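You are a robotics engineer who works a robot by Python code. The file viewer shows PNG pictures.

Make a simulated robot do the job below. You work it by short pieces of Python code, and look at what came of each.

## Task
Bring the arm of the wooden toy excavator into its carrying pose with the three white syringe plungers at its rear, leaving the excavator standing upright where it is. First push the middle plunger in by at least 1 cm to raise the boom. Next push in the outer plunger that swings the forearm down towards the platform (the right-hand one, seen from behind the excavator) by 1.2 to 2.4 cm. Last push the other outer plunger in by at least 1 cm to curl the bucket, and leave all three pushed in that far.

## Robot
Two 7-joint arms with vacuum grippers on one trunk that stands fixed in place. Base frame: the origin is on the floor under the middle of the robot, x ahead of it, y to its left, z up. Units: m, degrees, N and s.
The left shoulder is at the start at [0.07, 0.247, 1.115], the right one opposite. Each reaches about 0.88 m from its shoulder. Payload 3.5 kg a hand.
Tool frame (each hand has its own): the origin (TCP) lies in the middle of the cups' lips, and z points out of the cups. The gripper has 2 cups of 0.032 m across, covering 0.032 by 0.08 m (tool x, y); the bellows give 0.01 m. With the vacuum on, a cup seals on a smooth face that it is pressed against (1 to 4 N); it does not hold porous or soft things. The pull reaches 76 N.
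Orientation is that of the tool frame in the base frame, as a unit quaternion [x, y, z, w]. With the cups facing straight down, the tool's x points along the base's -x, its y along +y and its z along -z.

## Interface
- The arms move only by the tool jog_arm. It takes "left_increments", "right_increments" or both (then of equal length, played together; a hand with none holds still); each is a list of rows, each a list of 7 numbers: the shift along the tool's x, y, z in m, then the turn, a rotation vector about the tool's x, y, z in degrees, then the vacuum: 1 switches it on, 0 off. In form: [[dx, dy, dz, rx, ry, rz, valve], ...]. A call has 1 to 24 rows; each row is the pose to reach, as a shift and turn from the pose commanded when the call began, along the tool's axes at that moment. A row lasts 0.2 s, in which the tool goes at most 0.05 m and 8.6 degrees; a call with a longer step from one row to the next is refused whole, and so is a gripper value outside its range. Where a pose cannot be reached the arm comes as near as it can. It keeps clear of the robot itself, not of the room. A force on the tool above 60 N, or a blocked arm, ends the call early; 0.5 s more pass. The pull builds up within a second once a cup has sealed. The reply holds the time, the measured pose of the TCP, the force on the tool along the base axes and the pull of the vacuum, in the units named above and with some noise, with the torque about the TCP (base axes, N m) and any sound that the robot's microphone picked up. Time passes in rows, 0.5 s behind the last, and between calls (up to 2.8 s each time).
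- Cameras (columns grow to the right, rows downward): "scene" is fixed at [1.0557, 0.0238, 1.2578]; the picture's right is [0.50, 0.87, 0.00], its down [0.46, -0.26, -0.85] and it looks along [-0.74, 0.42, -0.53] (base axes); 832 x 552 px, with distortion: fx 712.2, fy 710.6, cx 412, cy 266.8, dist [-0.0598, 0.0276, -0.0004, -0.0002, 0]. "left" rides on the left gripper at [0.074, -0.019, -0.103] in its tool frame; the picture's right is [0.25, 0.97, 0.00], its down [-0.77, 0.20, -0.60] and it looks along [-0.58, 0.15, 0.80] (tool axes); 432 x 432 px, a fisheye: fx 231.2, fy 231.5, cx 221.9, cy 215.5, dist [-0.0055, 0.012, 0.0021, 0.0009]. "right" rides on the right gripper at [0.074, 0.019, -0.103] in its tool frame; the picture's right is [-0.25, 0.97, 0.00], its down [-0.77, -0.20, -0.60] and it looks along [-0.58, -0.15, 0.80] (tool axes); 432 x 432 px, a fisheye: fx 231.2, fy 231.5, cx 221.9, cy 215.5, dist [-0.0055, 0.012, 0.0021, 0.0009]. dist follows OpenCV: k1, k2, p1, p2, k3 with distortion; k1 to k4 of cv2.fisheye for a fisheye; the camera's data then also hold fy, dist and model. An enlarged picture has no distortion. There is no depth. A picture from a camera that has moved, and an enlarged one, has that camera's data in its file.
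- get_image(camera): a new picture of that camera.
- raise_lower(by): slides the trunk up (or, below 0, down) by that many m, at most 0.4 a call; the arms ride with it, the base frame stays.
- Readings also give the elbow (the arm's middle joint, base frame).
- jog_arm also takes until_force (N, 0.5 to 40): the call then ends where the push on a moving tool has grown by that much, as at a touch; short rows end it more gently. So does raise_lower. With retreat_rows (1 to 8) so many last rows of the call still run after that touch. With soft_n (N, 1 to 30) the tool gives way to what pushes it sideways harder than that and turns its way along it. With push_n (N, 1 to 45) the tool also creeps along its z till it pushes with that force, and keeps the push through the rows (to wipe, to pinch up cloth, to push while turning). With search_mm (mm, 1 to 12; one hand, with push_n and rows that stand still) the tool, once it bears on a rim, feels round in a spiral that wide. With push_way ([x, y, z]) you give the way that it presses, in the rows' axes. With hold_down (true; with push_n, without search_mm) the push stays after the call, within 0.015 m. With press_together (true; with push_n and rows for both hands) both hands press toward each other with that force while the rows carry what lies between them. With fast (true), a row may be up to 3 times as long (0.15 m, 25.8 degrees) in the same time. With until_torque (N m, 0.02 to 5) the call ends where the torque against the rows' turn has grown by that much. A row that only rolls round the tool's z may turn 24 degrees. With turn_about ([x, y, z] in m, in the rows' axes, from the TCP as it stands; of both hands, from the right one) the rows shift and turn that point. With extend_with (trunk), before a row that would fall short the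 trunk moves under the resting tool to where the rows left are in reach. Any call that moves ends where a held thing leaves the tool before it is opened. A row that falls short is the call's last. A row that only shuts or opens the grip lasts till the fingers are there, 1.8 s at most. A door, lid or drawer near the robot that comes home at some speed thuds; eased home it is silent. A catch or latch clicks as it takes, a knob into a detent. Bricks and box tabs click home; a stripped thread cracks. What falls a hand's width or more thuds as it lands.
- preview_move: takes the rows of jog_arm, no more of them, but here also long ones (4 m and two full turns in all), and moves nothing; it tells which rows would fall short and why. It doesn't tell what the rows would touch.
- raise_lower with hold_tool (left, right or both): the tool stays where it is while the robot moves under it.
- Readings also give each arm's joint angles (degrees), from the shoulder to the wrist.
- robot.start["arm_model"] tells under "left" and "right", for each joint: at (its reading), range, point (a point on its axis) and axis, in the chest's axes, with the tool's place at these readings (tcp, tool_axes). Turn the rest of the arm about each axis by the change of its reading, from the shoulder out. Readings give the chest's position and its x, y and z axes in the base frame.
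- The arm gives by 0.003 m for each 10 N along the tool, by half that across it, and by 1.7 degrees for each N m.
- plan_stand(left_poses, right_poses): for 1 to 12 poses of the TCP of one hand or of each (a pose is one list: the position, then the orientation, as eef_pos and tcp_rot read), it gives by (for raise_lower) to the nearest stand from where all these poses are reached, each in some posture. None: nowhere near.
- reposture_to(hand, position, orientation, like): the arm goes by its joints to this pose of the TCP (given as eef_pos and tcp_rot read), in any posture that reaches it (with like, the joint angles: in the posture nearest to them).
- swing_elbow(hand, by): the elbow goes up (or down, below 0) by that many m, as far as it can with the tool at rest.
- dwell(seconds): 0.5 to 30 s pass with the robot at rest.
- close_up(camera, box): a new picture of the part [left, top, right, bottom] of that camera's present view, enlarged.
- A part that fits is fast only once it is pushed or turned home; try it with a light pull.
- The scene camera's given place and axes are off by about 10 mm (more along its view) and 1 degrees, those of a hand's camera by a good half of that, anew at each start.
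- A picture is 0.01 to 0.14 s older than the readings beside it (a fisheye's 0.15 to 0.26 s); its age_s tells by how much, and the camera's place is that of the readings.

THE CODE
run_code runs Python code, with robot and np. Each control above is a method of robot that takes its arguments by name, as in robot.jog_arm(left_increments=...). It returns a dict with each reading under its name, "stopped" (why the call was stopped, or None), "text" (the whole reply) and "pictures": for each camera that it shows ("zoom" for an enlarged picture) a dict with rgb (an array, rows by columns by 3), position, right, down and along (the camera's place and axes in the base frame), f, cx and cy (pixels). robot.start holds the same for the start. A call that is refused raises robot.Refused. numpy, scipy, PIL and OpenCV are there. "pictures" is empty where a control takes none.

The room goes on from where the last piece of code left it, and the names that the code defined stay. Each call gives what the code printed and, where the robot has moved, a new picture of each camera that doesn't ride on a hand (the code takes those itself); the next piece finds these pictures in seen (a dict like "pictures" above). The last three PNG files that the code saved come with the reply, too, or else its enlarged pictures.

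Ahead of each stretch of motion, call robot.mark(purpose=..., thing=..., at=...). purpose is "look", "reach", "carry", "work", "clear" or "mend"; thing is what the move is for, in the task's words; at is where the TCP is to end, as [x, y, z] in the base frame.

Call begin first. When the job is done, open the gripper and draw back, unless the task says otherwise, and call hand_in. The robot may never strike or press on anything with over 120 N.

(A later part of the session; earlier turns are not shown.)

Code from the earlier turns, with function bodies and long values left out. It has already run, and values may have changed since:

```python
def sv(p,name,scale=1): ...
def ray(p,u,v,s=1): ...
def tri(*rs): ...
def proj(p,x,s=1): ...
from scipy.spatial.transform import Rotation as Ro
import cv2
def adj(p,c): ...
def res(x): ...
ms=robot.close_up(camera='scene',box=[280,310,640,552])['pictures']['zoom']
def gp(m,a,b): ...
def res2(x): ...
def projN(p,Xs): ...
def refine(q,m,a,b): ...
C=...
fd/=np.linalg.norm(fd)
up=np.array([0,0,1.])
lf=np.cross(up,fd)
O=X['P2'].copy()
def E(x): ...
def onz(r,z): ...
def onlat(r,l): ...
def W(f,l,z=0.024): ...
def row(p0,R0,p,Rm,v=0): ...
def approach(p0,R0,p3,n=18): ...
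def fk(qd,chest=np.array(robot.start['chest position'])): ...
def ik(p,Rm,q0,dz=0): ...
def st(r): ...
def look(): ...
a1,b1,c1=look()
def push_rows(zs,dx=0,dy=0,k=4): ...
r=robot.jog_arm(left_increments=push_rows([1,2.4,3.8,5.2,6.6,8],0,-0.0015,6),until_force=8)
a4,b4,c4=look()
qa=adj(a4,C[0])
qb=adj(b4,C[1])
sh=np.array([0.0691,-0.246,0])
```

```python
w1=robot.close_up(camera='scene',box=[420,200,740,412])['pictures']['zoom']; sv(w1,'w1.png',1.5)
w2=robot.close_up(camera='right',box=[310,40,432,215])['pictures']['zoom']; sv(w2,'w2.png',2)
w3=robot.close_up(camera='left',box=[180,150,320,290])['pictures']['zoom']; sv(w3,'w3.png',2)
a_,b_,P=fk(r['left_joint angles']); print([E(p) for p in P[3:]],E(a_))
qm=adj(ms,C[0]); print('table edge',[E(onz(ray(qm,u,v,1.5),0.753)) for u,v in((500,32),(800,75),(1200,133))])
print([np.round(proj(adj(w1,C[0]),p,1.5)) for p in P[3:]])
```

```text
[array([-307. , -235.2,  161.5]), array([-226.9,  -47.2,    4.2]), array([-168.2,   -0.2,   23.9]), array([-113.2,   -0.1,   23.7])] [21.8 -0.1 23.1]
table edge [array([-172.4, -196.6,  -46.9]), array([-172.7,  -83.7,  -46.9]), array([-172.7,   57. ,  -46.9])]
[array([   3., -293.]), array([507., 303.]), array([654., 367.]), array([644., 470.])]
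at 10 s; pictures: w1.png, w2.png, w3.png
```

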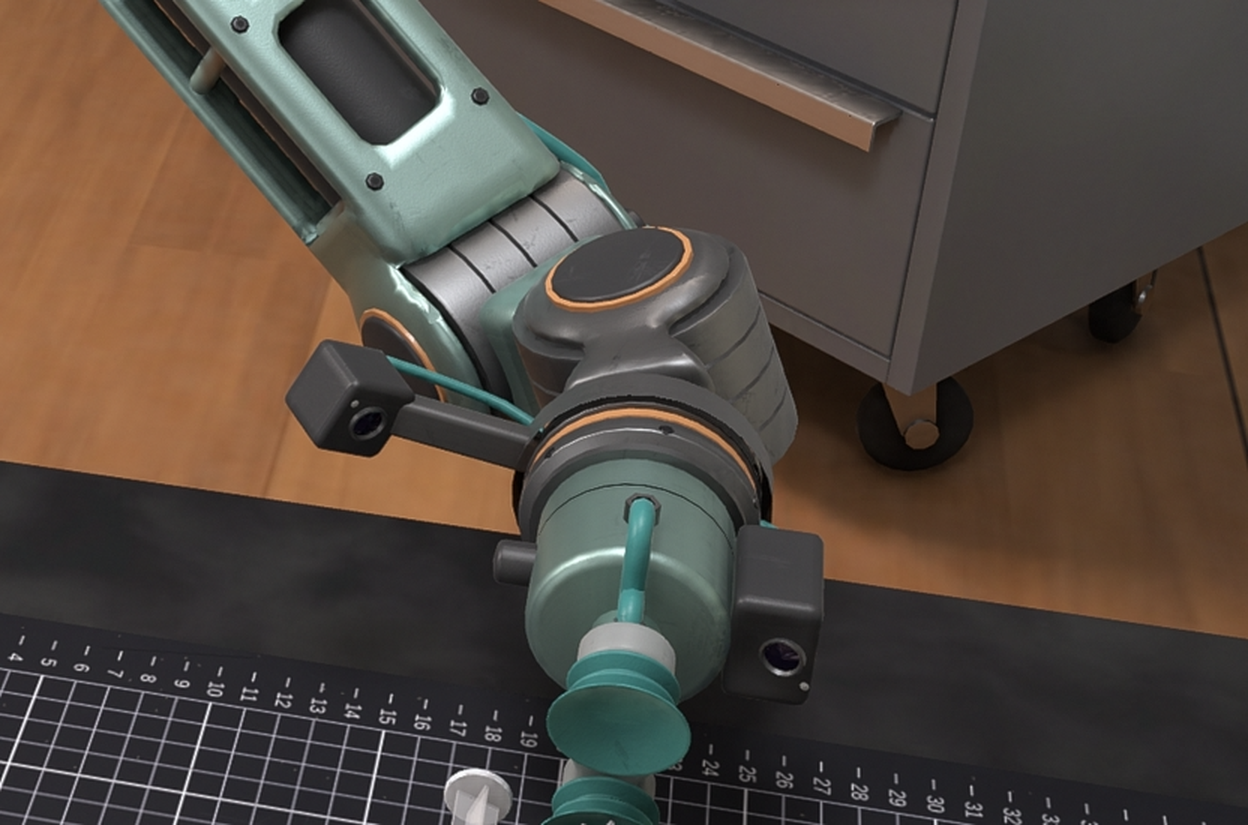

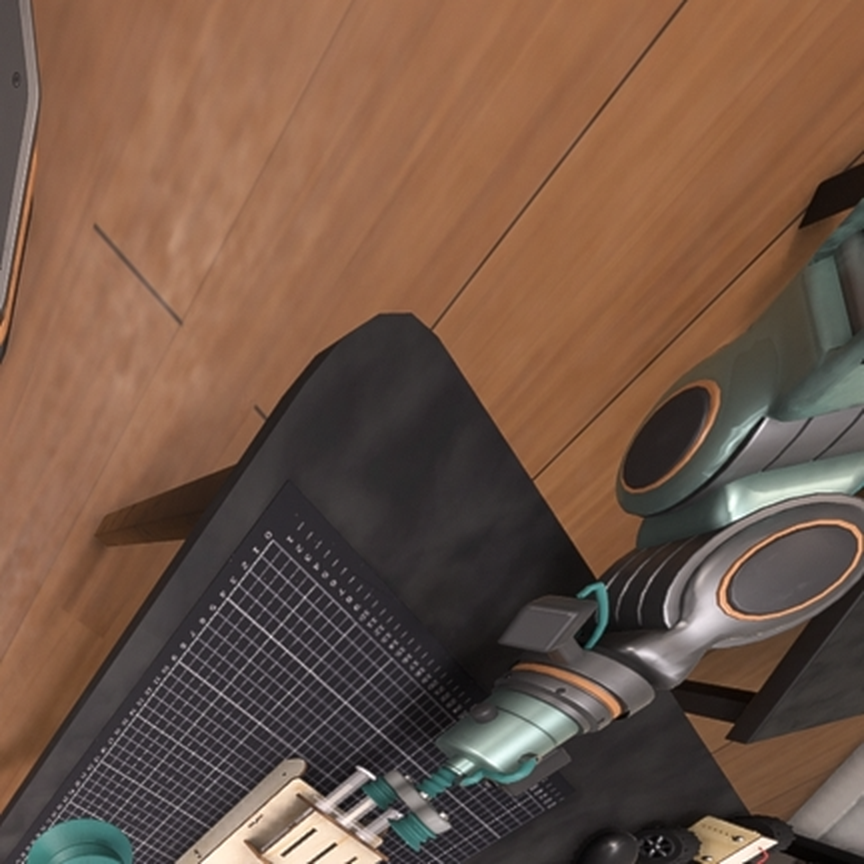

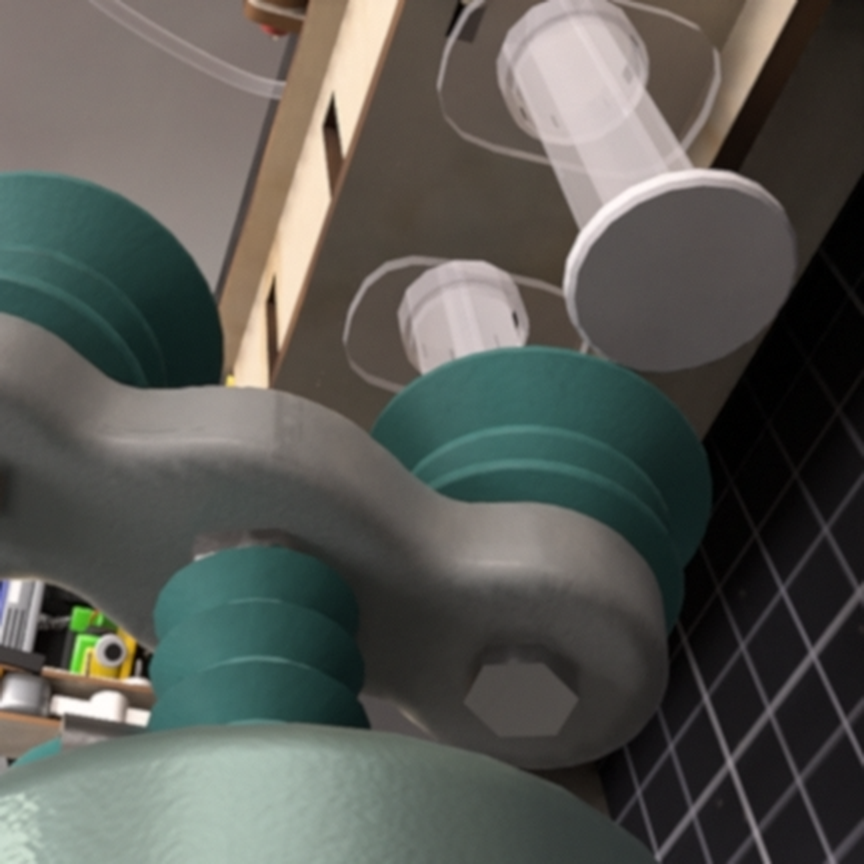

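```python
def mv(steps,**kw):
    global r
    Rm=Ro.from_quat(r['left_tcp_rot']).as_matrix(); rows=[]
    for s in steps:
        d=(fd*s[0]+lf*s[1]+up*s[2])/1000; pit=s[3] if len(s)>3 else 0
        rows.append([float(a) for a in list(Rm.T@d)+list(Rm.T@lf*pit)]+[0])
    r=robot.jog_arm(left_increments=rows,**kw); st(r); print('tcp',E(r['left_eef_pos']),'chest',r['chest position'],[l for l in r['text'].split('\n') if 'sound' in l or 'heard' in l or 'mean' in l])
def here(df=0,dl=0,dz=0): return [float(a) for a in np.array(r['left_eef_pos'])+(fd*df+lf*dl+up*dz)/1000]
def rect(p,z,fr,lr,c=0,res=0.1):
    q=adj(p,C[c]); F_,L_=np.meshgrid(np.arange(*fr,res),np.arange(*lr,res),indexing='ij')
    uv=projN(q,O+(F_[...,None]*fd+L_[...,None]*lf+z*up)/1000).astype('float32')
    return cv2.remap(p['rgb'].astype('float32'),uv[...,0],uv[...,1],cv2.INTER_LINEAR)
def track(a):
    out=[]
    for l in (-30.9,0,30.9):
        T=rect(a1,13.1,(47,54),(l-7,l+7)); I=rect(a,13.1,(37,84),(l-15,l+15))
        _,mx,_,loc=cv2.minMaxLoc(cv2.matchTemplate(I,T,cv2.TM_CCOEFF_NORMED)); df=loc[1]*.1-10; dl=loc[0]*.1-8
        pr=rect(a,13.1,(57+df,87+df),(l+dl-1.5,l+dl+0.5)).mean((1,2)); g=pr[:-8]-pr[8:]; k=np.argmax(g)
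        out.append((round(df,1),round(dl,1),round(mx,2),'piston',round(57+(k+4)*.1,1) if g[k]>50 else None))
    print(*out,sep='\n')
track(a1);track(a4)
robot.mark(purpose='work',thing='middle plunger',at=here(-4,0,-13))
mv([(-.7,0,-.3,3),(-2,0,-1,7),(-3,0,-2,10.5),(-3.5,0,-3,12)]+[(-4,0,-z,12) for z in range(4,13)],turn_about=[0,0,-0.02],until_force=4)
a5,b5,c5=look(); track(a5)
```

```text
(0.0, 0.0, 1.0, 'piston', np.float64(65.5))
(0.0, 0.0, 1.0, 'piston', np.float64(69.0))
(0.0, 0.0, 1.0, 'piston', np.float64(74.1))
(10.5, -0.3, 1.0, 'piston', np.float64(65.2))
(10.5, -0.3, 1.0, 'piston', np.float64(68.5))
(10.5, -0.3, 1.0, 'piston', np.float64(73.9))
cup [ 12.4  -0.6 -11.9] rot err [-11.9084  -0.1384   0.074 ] F [-1.63  0.06  1.9 ] stopped in row 11 (left hand): the force on the tool changed by as much as was asked; the commanded pose now lies on the row's line, as far along as the tool got
tcp [17.4 -0.7 11.6] chest [-0.0009, 0.0009, 1.1145] []
(10.7, -0.3, 1.0, 'piston', np.float64(65.2))
(10.7, -0.3, 1.0, 'piston', np.float64(68.4))
(10.7, -0.3, 1.0, 'piston', np.float64(73.9))
at 13 s; pictures: scene, a.png, b.png, c.png
```

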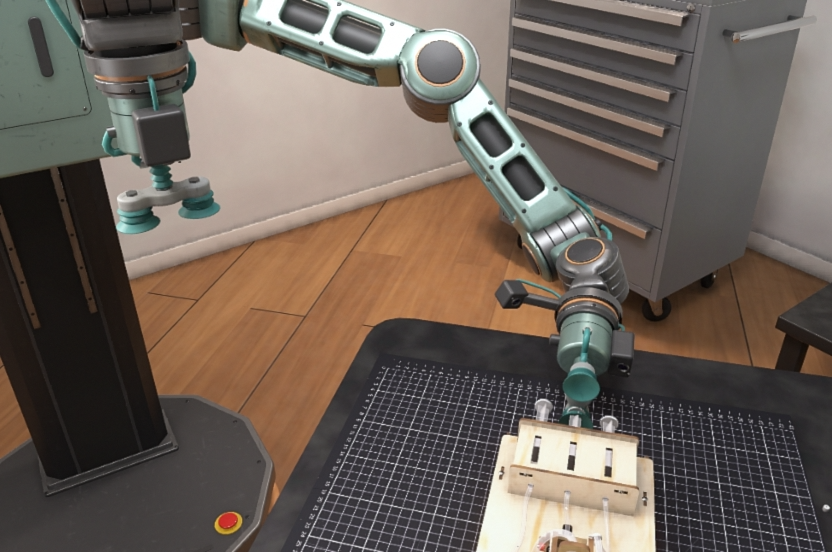

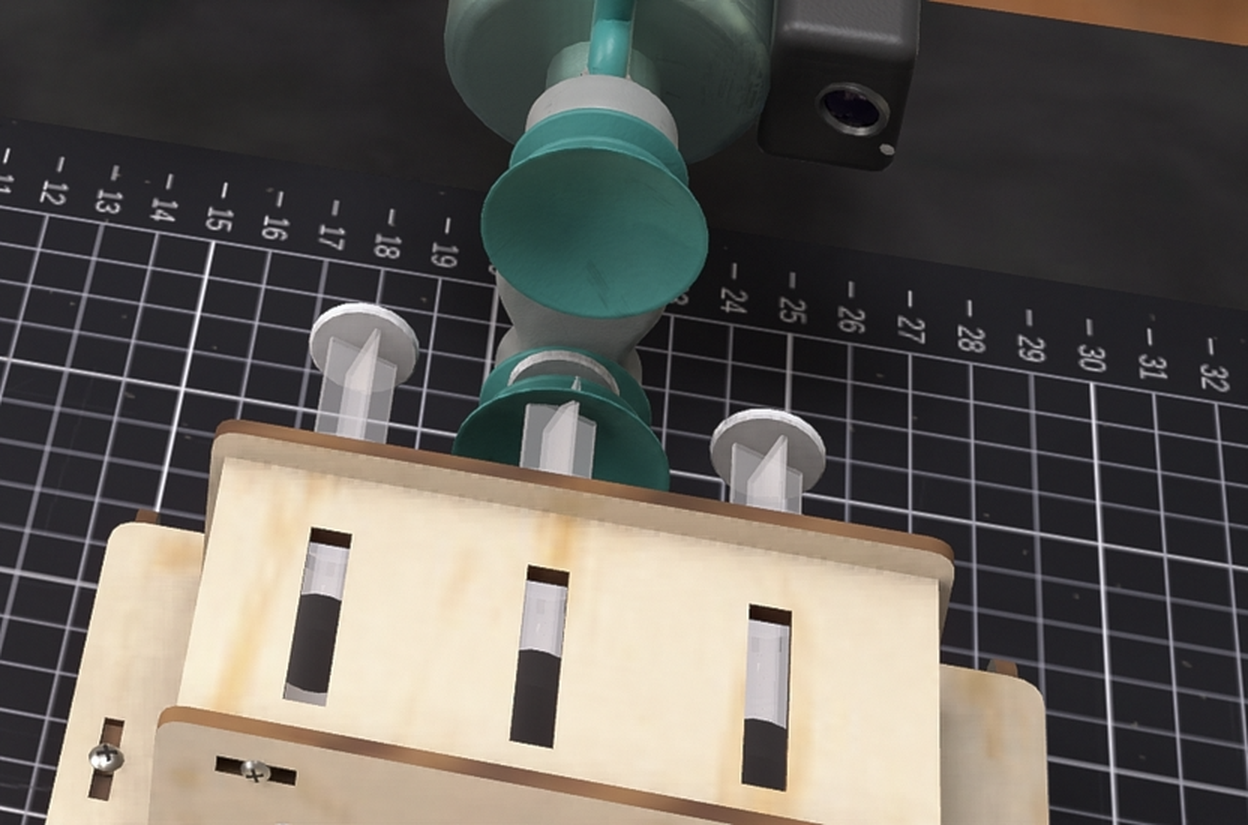

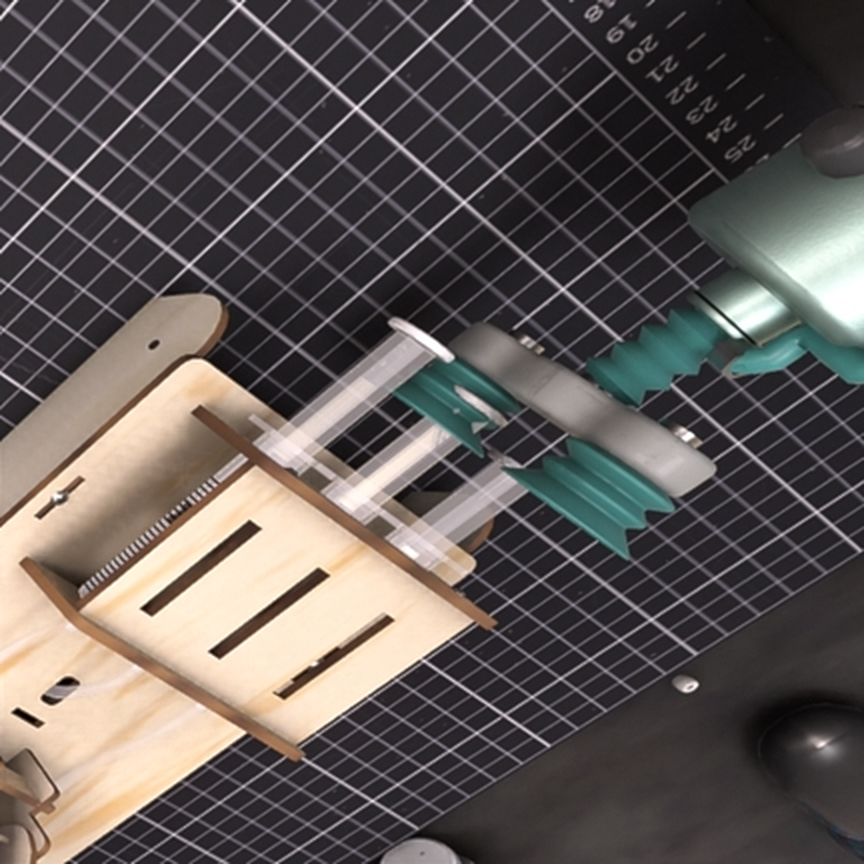

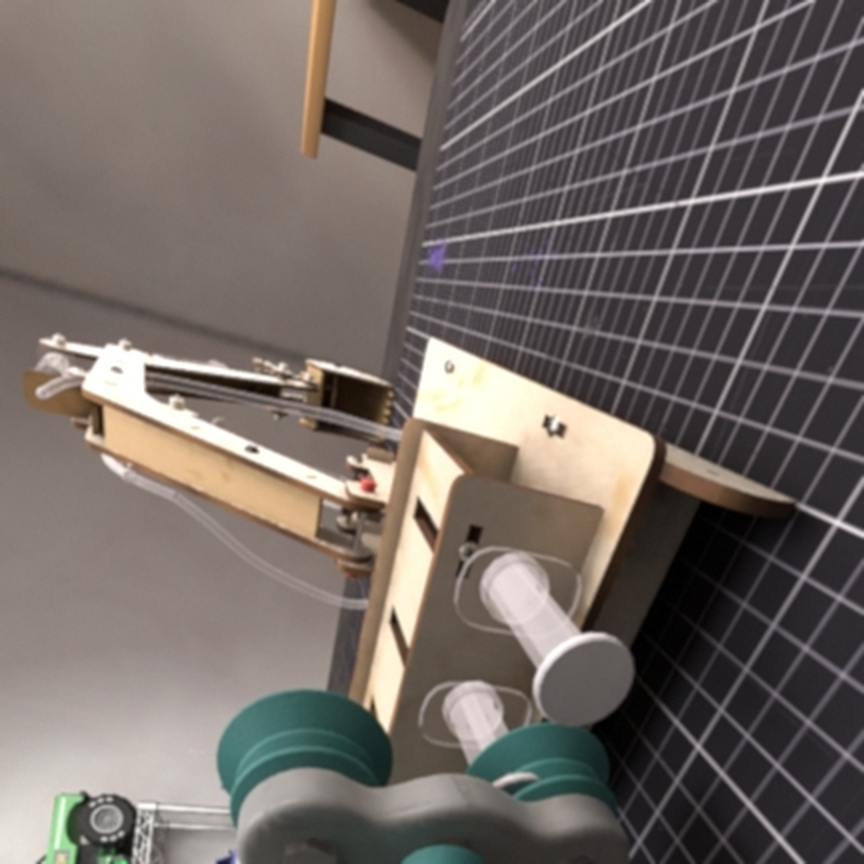

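```python
qa=adj(a5,C[0]); qb=adj(b5,C[1])
for n,ua,ub in(('lowcup',(561,470),(425,418)),('upcup',(595,233),(566,512))):
    x,e=tri(ray(qa,*ua,1.5),ray(qb,*ub,2)); print(n,E(x),e)
robot.mark(purpose='work',thing='middle plunger',at=here(1.5,0,-3))
mv([(.2,0,-.75),(.5,0,-1.5),(1,0,-2.25),(1.5,0,-3),(1.5,0,-3)],until_force=7)
a6,b6,c6=look(); track(a6)
```

```text
lowcup [18.7  0.9 -7. ] [np.float64(0.6), np.float64(0.6)]
upcup [19.4  1.  40.9] [np.float64(0.8), np.float64(0.8)]
cup [ 15.2   1.8 -12.6] rot err [-11.9084  -0.1384   0.074 ] F [-1.2   0.49  3.8 ] None
tcp [20.2  1.8 10.9] chest [-0.0005, 0.001, 1.1155] []
(10.7, -0.3, 1.0, 'piston', np.float64(65.2))
(10.7, -0.3, 1.0, 'piston', np.float64(68.5))
(10.7, -0.3, 1.0, 'piston', np.float64(73.9))
at 14 s; pictures: scene, a.png, b.png, c.png
```

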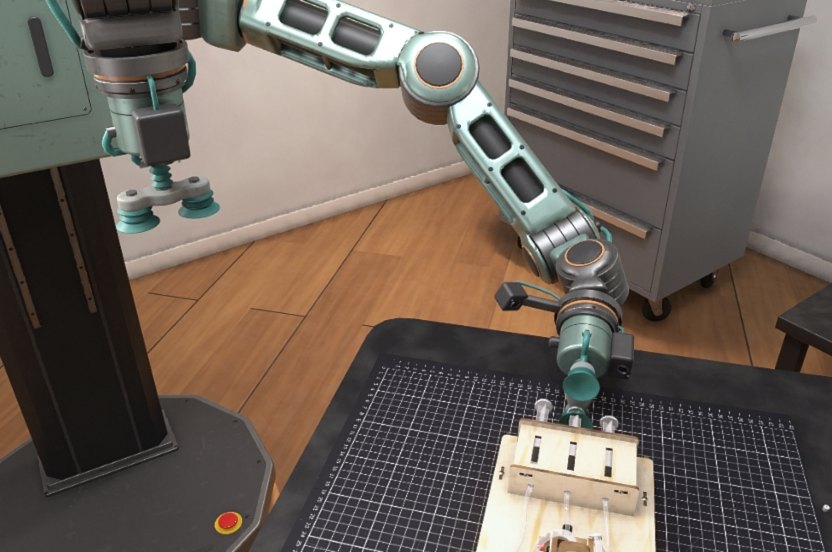

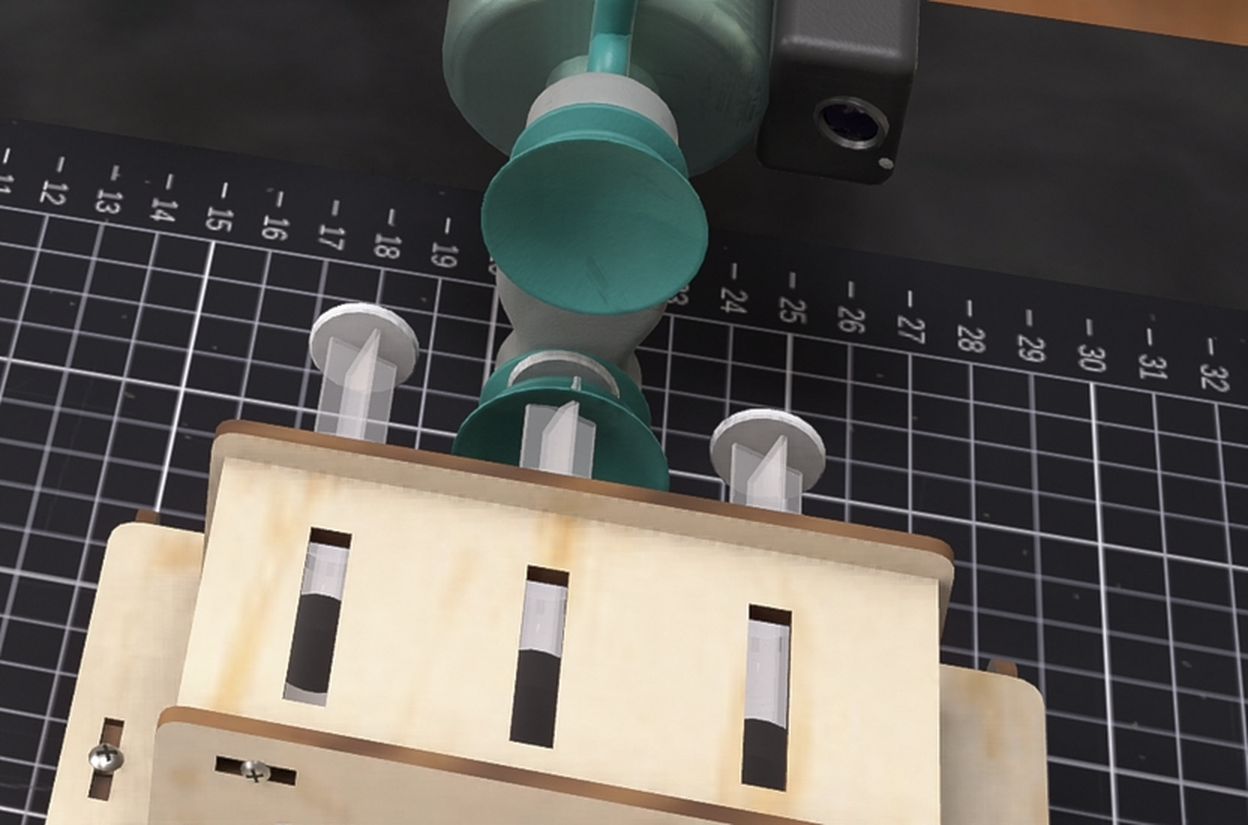

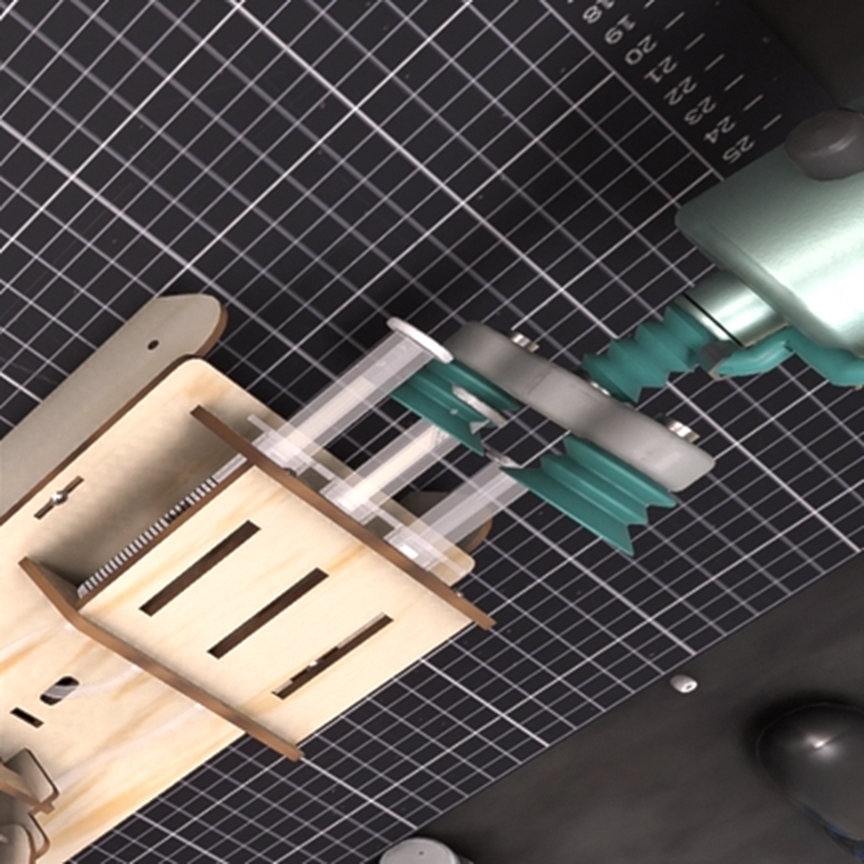

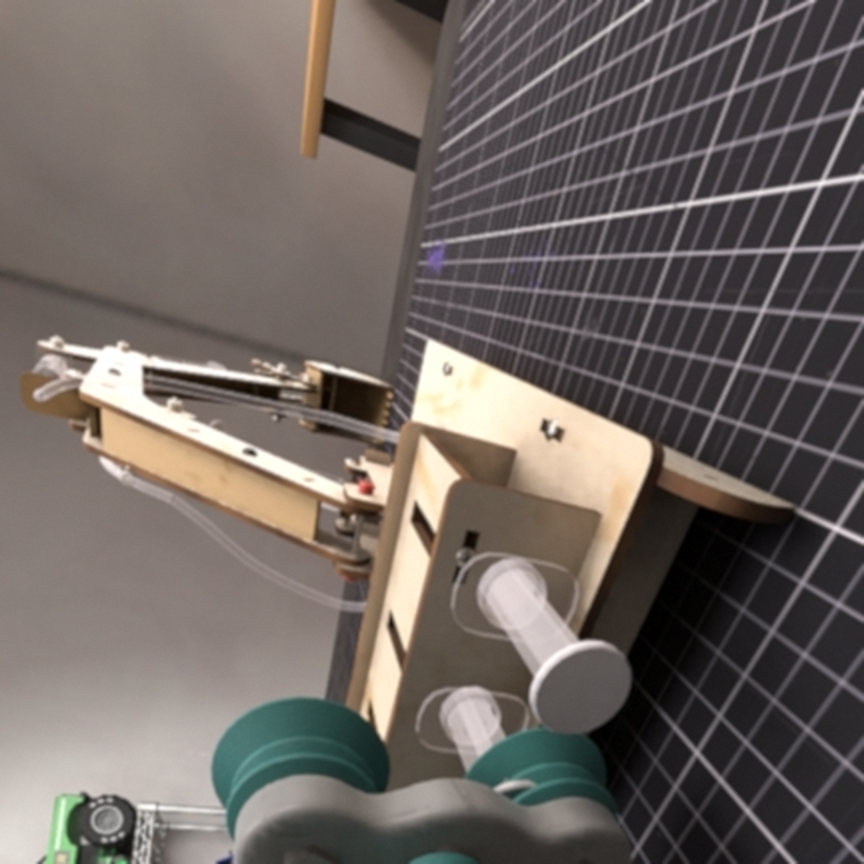

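```python
robot.mark(purpose='work',thing='middle plunger',at=here(5,0,-2.2))
mv([(1,0,-.8),(2,0,-1.4),(3,0,-1.8),(4,0,-2),(5,0,-2.2),(5,0,-2.2)],until_force=10)
a7,b7,c7=look(); track(a7)
```

```text
cup [ 20.    1.  -15.2] rot err [-11.8352  -0.3195   0.0431] F [-3.39 -0.16  8.2 ] None
tcp [24.9  1.   8.3] chest [-0.0007, 0.0001, 1.1149] []
(10.7, -0.3, 1.0, 'piston', np.float64(65.2))
(10.7, -0.3, 1.0, 'piston', np.float64(68.5))
(10.7, -0.3, 1.0, 'piston', np.float64(73.9))
at 15 s; pictures: scene, a.png, b.png, c.png
```

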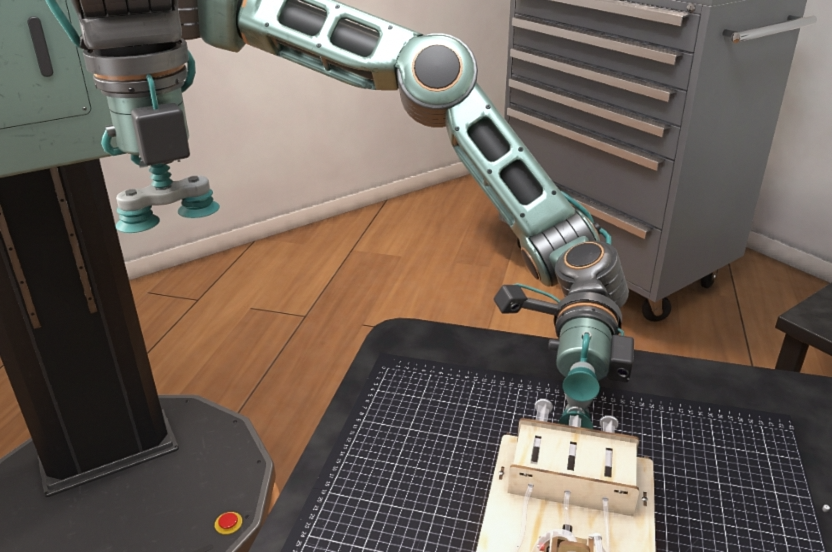

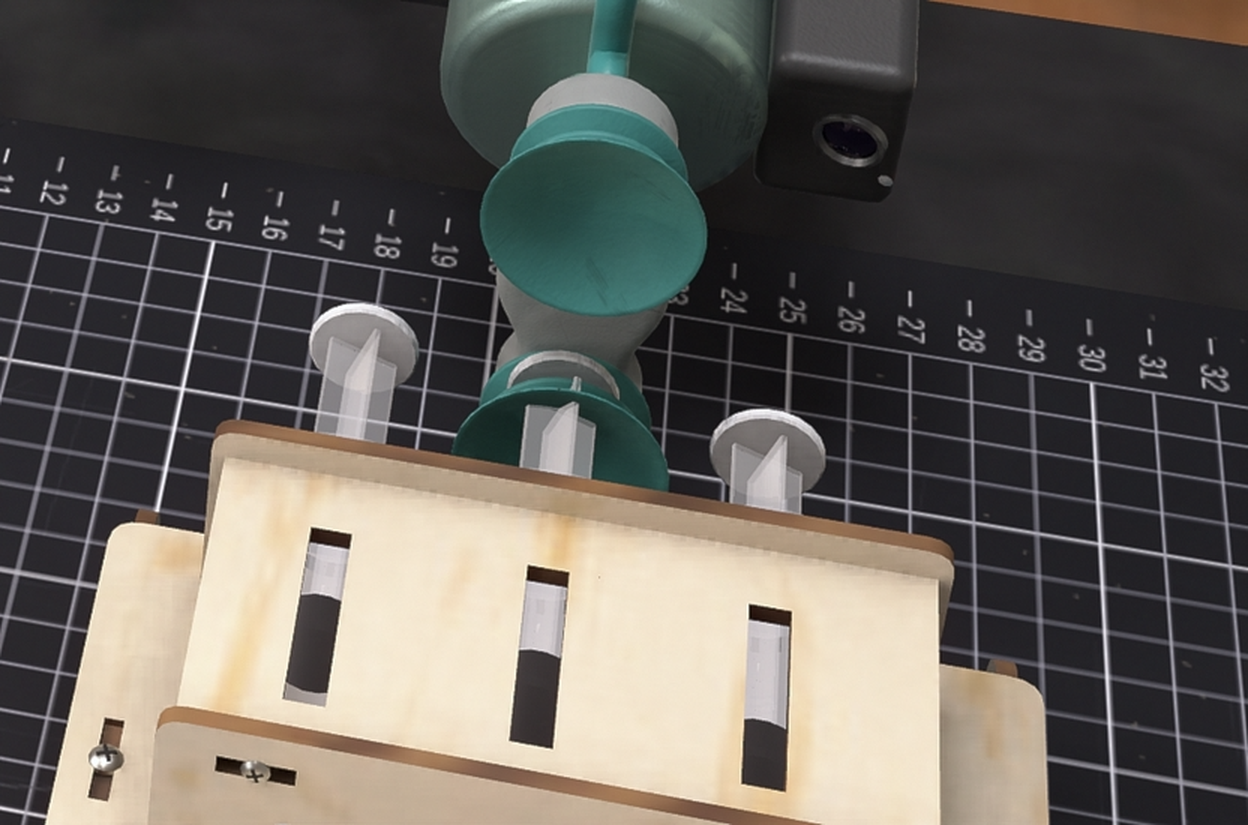

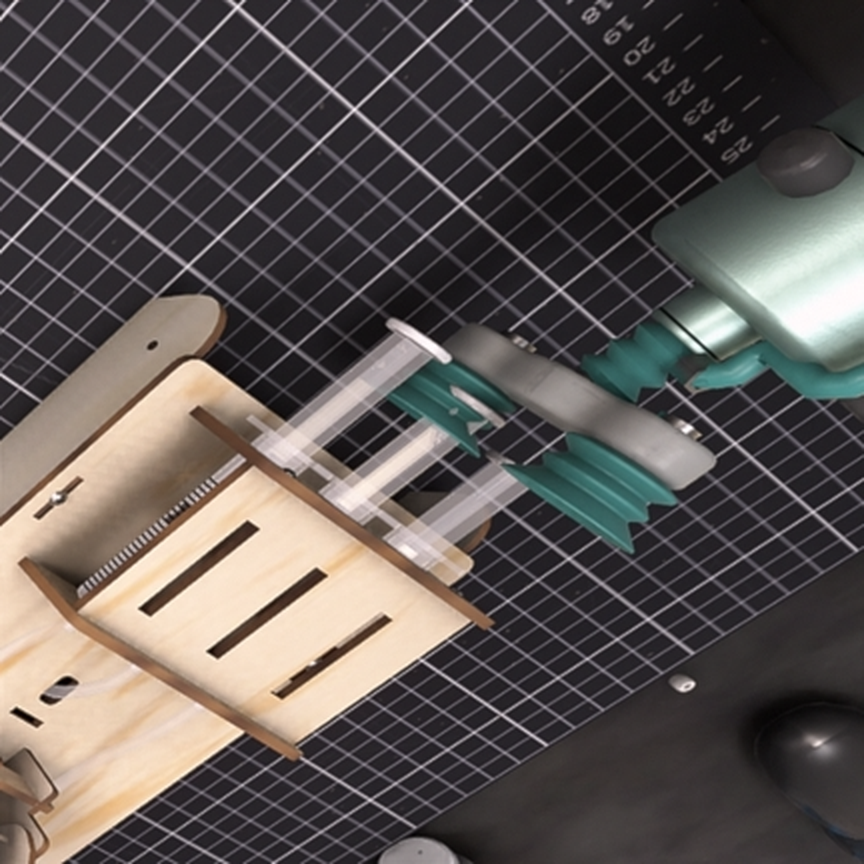

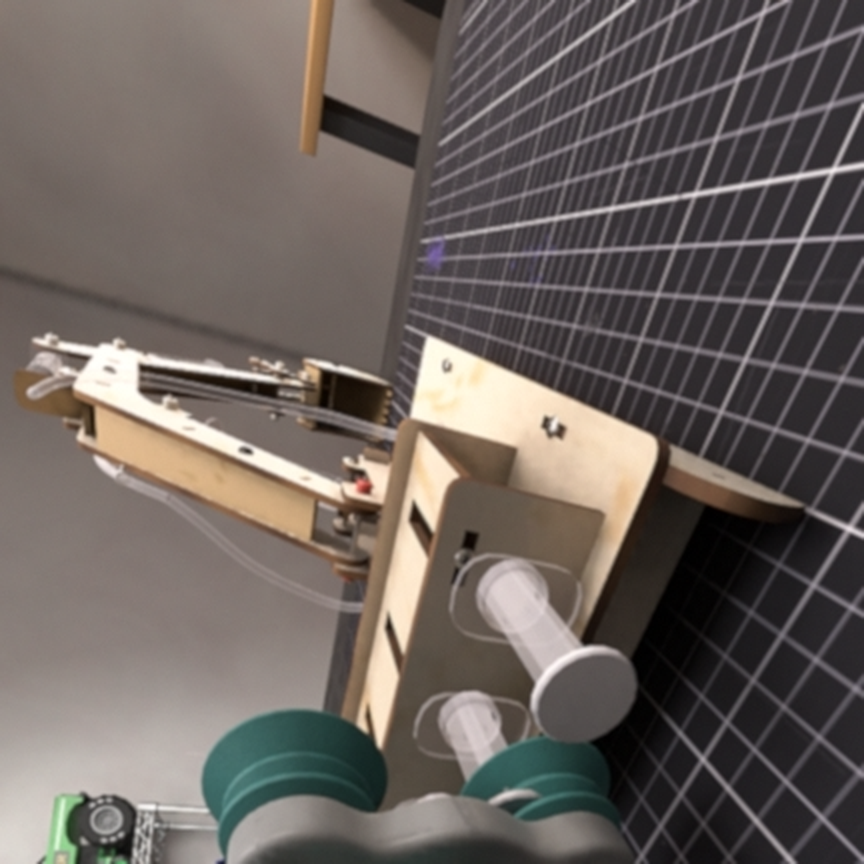

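```python
robot.mark(purpose='work',thing='middle plunger',at=here(5,0,-1.5))
mv([(1,0,-.4),(2,0,-.8),(3,0,-1.1),(4,0,-1.3),(5,0,-1.5),(5,0,-1.5)],until_force=10)
a8,b8,c8=look(); track(a8)
```

```text
cup [ 21.3   1.5 -14.4] rot err [-11.8407  -0.2884   0.224 ] F [-5.73  1.32 10.9 ] None
tcp [26.2  1.4  9.1] chest [-0.0032, -0.0002, 1.1159] []
(10.8, -0.3, 1.0, 'piston', np.float64(65.3))
(10.8, -0.3, 1.0, 'piston', np.float64(68.5))
(10.8, -0.3, 1.0, 'piston', np.float64(73.9))
at 17 s; pictures: scene, a.png, b.png, c.png
```

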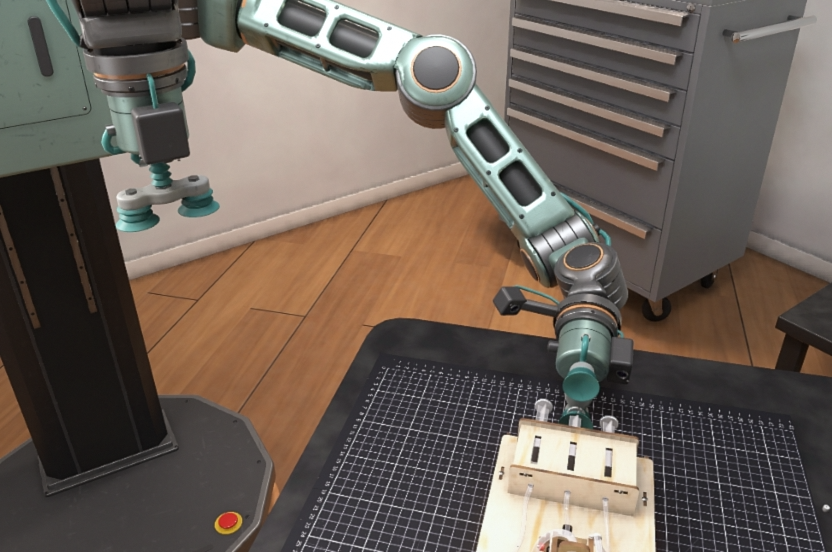

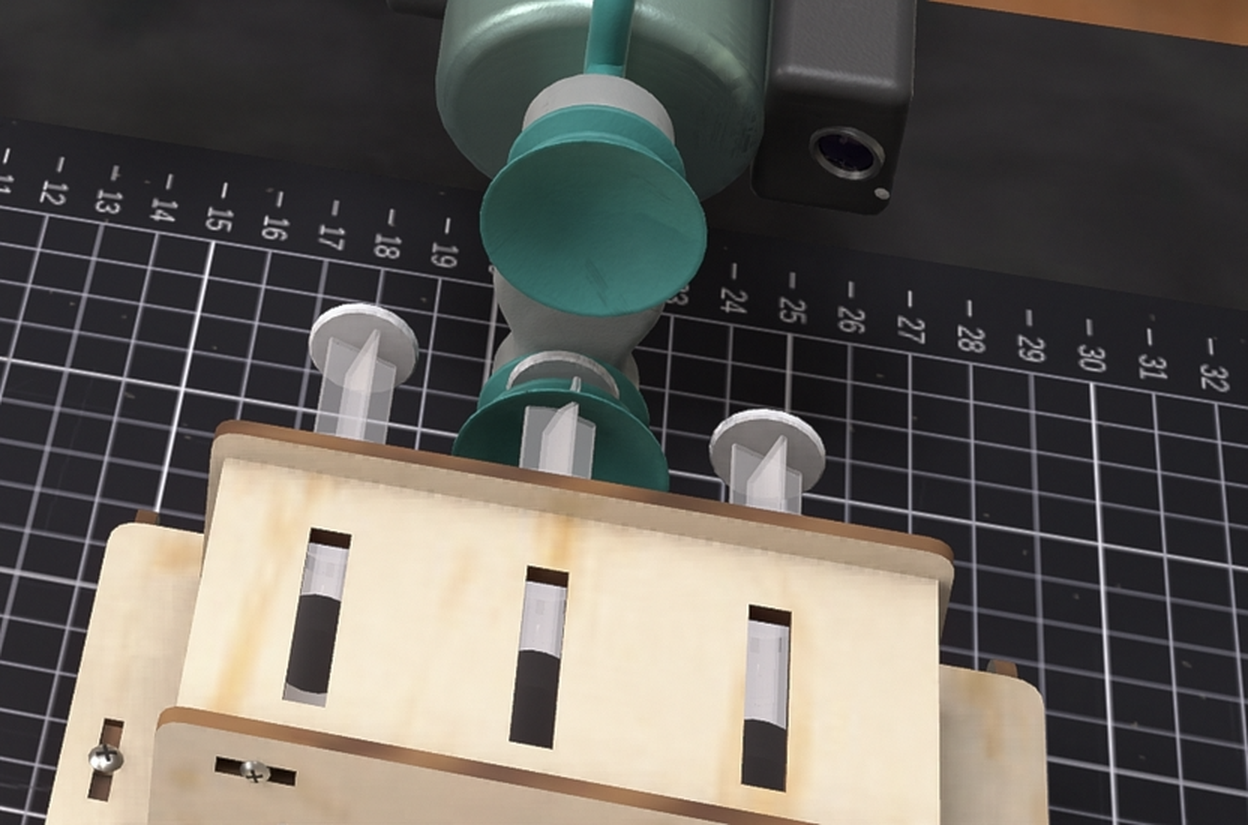

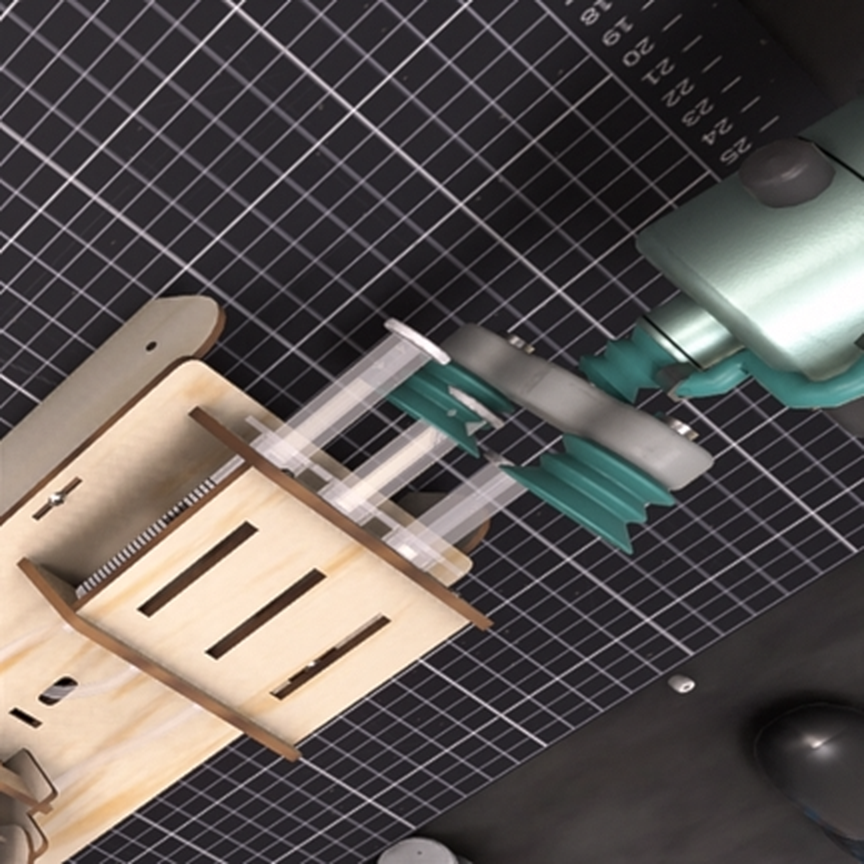

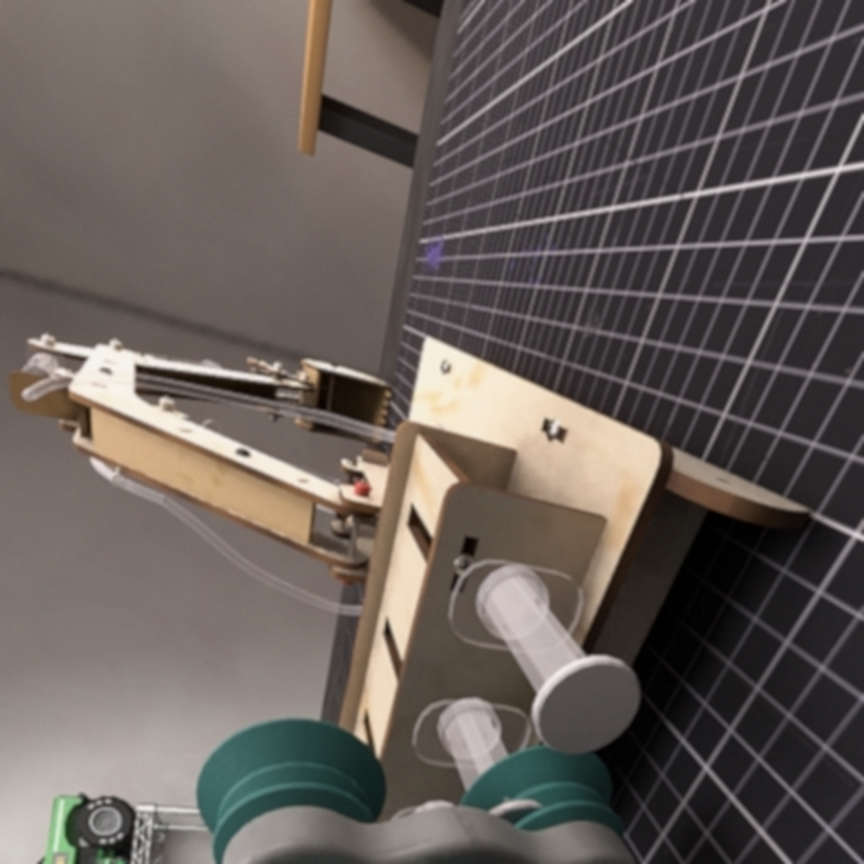

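```python
robot.mark(purpose='work',thing='middle plunger',at=here(3.5,0,-1))
mv([(.7,.1,-.3),(1.4,.2,-.6),(2.1,.3,-.8),(2.8,.4,-.9),(3.5,.4,-1),(3.5,.4,-1)],until_force=8)
a9,b9,c9=look(); track(a9)
```

```text
cup [ 25.    2.2 -14. ] rot err [-11.9229  -0.3195   0.255 ] F [-6.5  -0.74 12.5 ] None
tcp [29.9  2.1  9.5] chest [-0.0034, -0.0005, 1.1158] []
(13.9, 0.1, 1.0, 'piston', np.float64(65.2))
(13.7, 0.1, 1.0, 'piston', np.float64(68.8))
(13.6, 0.1, 1.0, 'piston', np.float64(73.9))
at 18 s; pictures: scene, a.png, b.png, c.png
```

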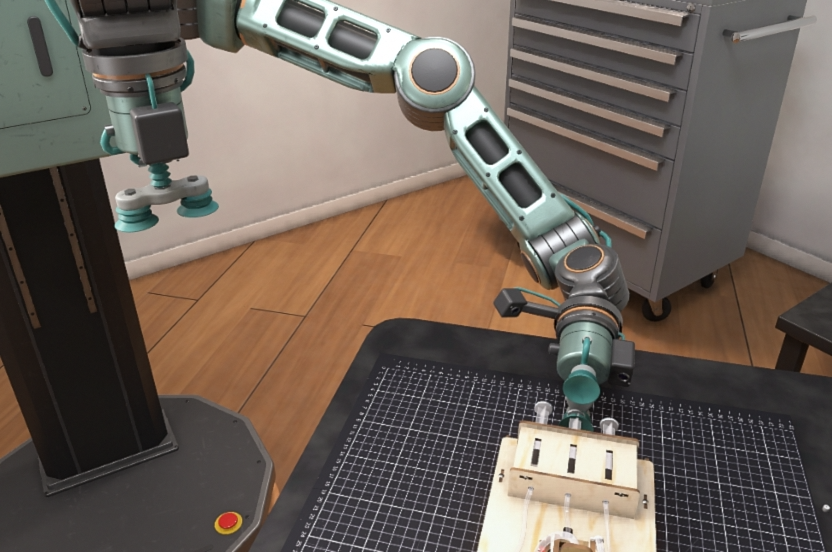

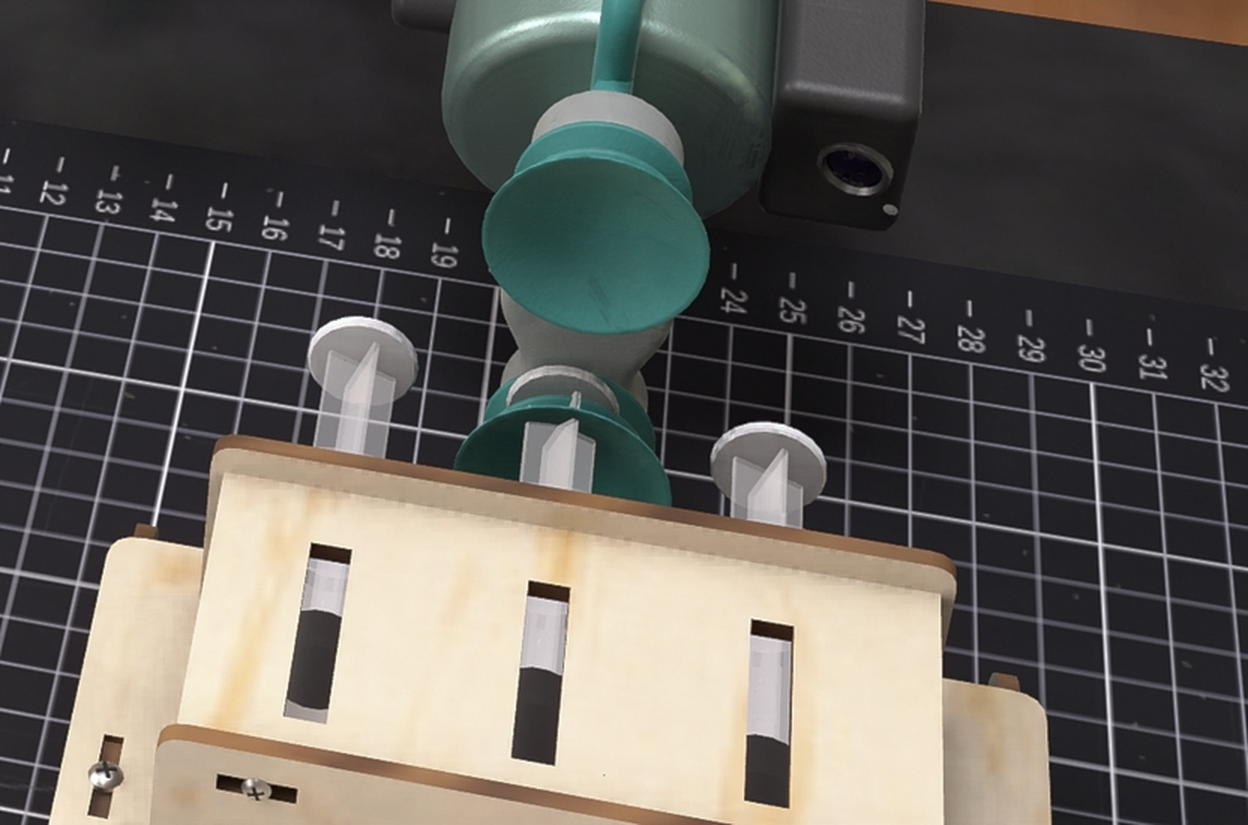

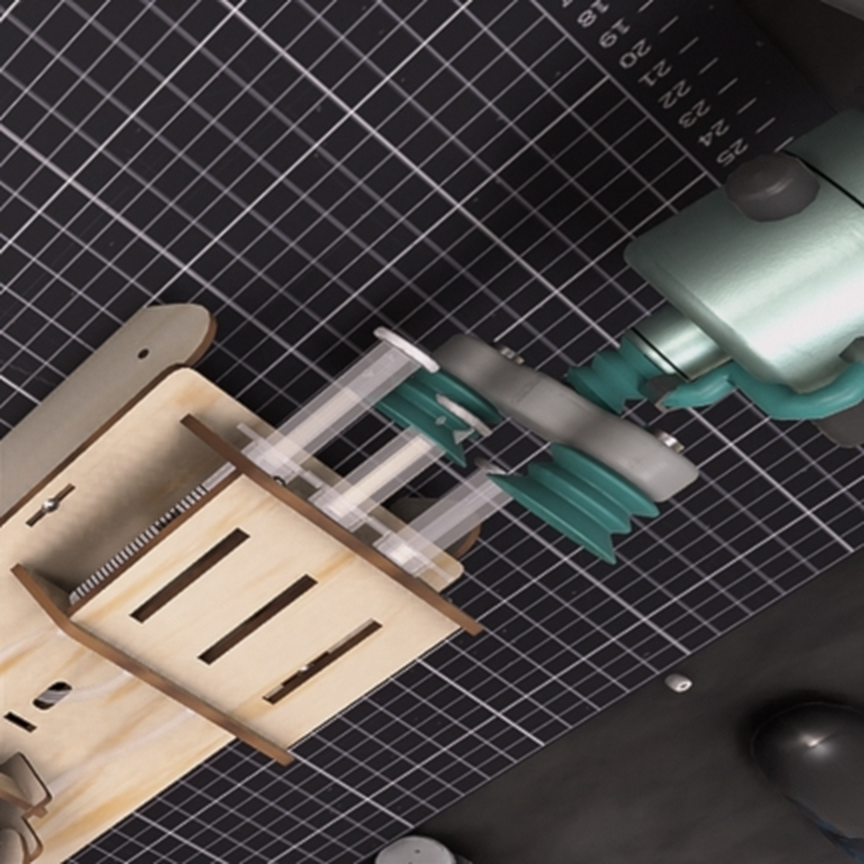

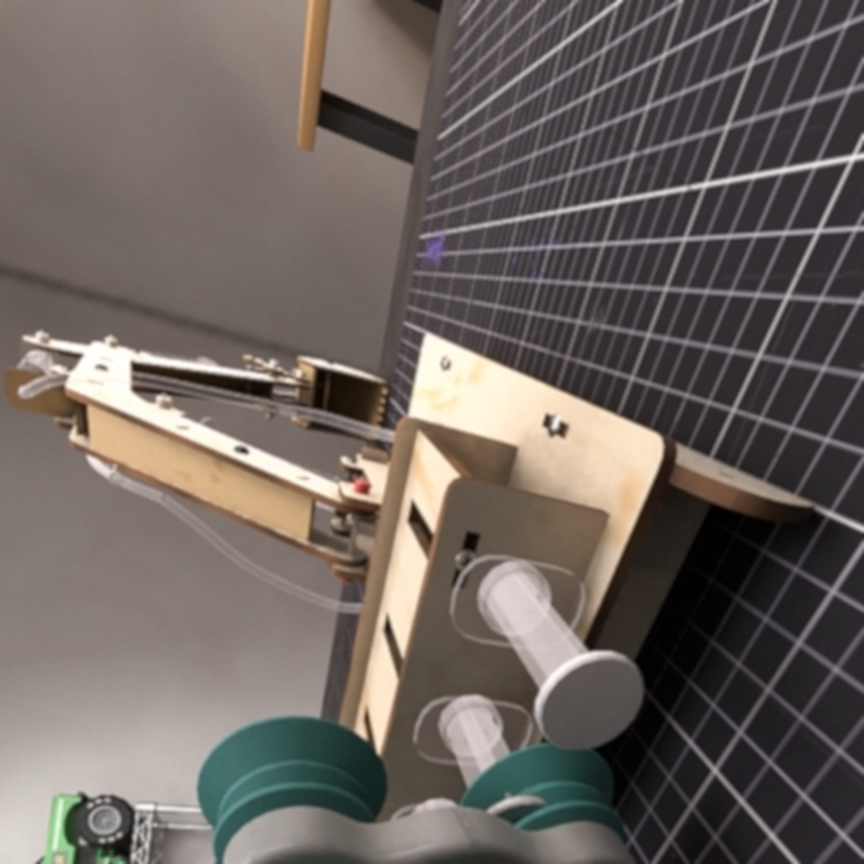

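```python
robot.mark(purpose='work',thing='middle plunger',at=here(2.5,0,-2.5))
mv([(0,0,-.9),(0,0,-1.8),(.4,0,-2.5),(1.1,0,-2.5),(1.8,0,-2.5),(2.5,0,-2.5),(2.5,0,-2.5)],until_force=12)
a10,b10,c10=look(); track(a10)
```

```text
cup [ 25.5   1.8 -15.5] rot err [-12.1478  -0.5005   0.3477] F [-12.58  -1.89  16.5 ] None
tcp [30.5  1.7  8. ] chest [-0.0016, 0.0001, 1.1146] []
(14.1, 0.1, 1.0, 'piston', np.float64(65.2))
(14.0, 0.1, 1.0, 'piston', np.float64(68.8))
(13.9, 0.1, 1.0, 'piston', np.float64(73.8))
at 20 s; pictures: scene, a.png, b.png, c.png
```

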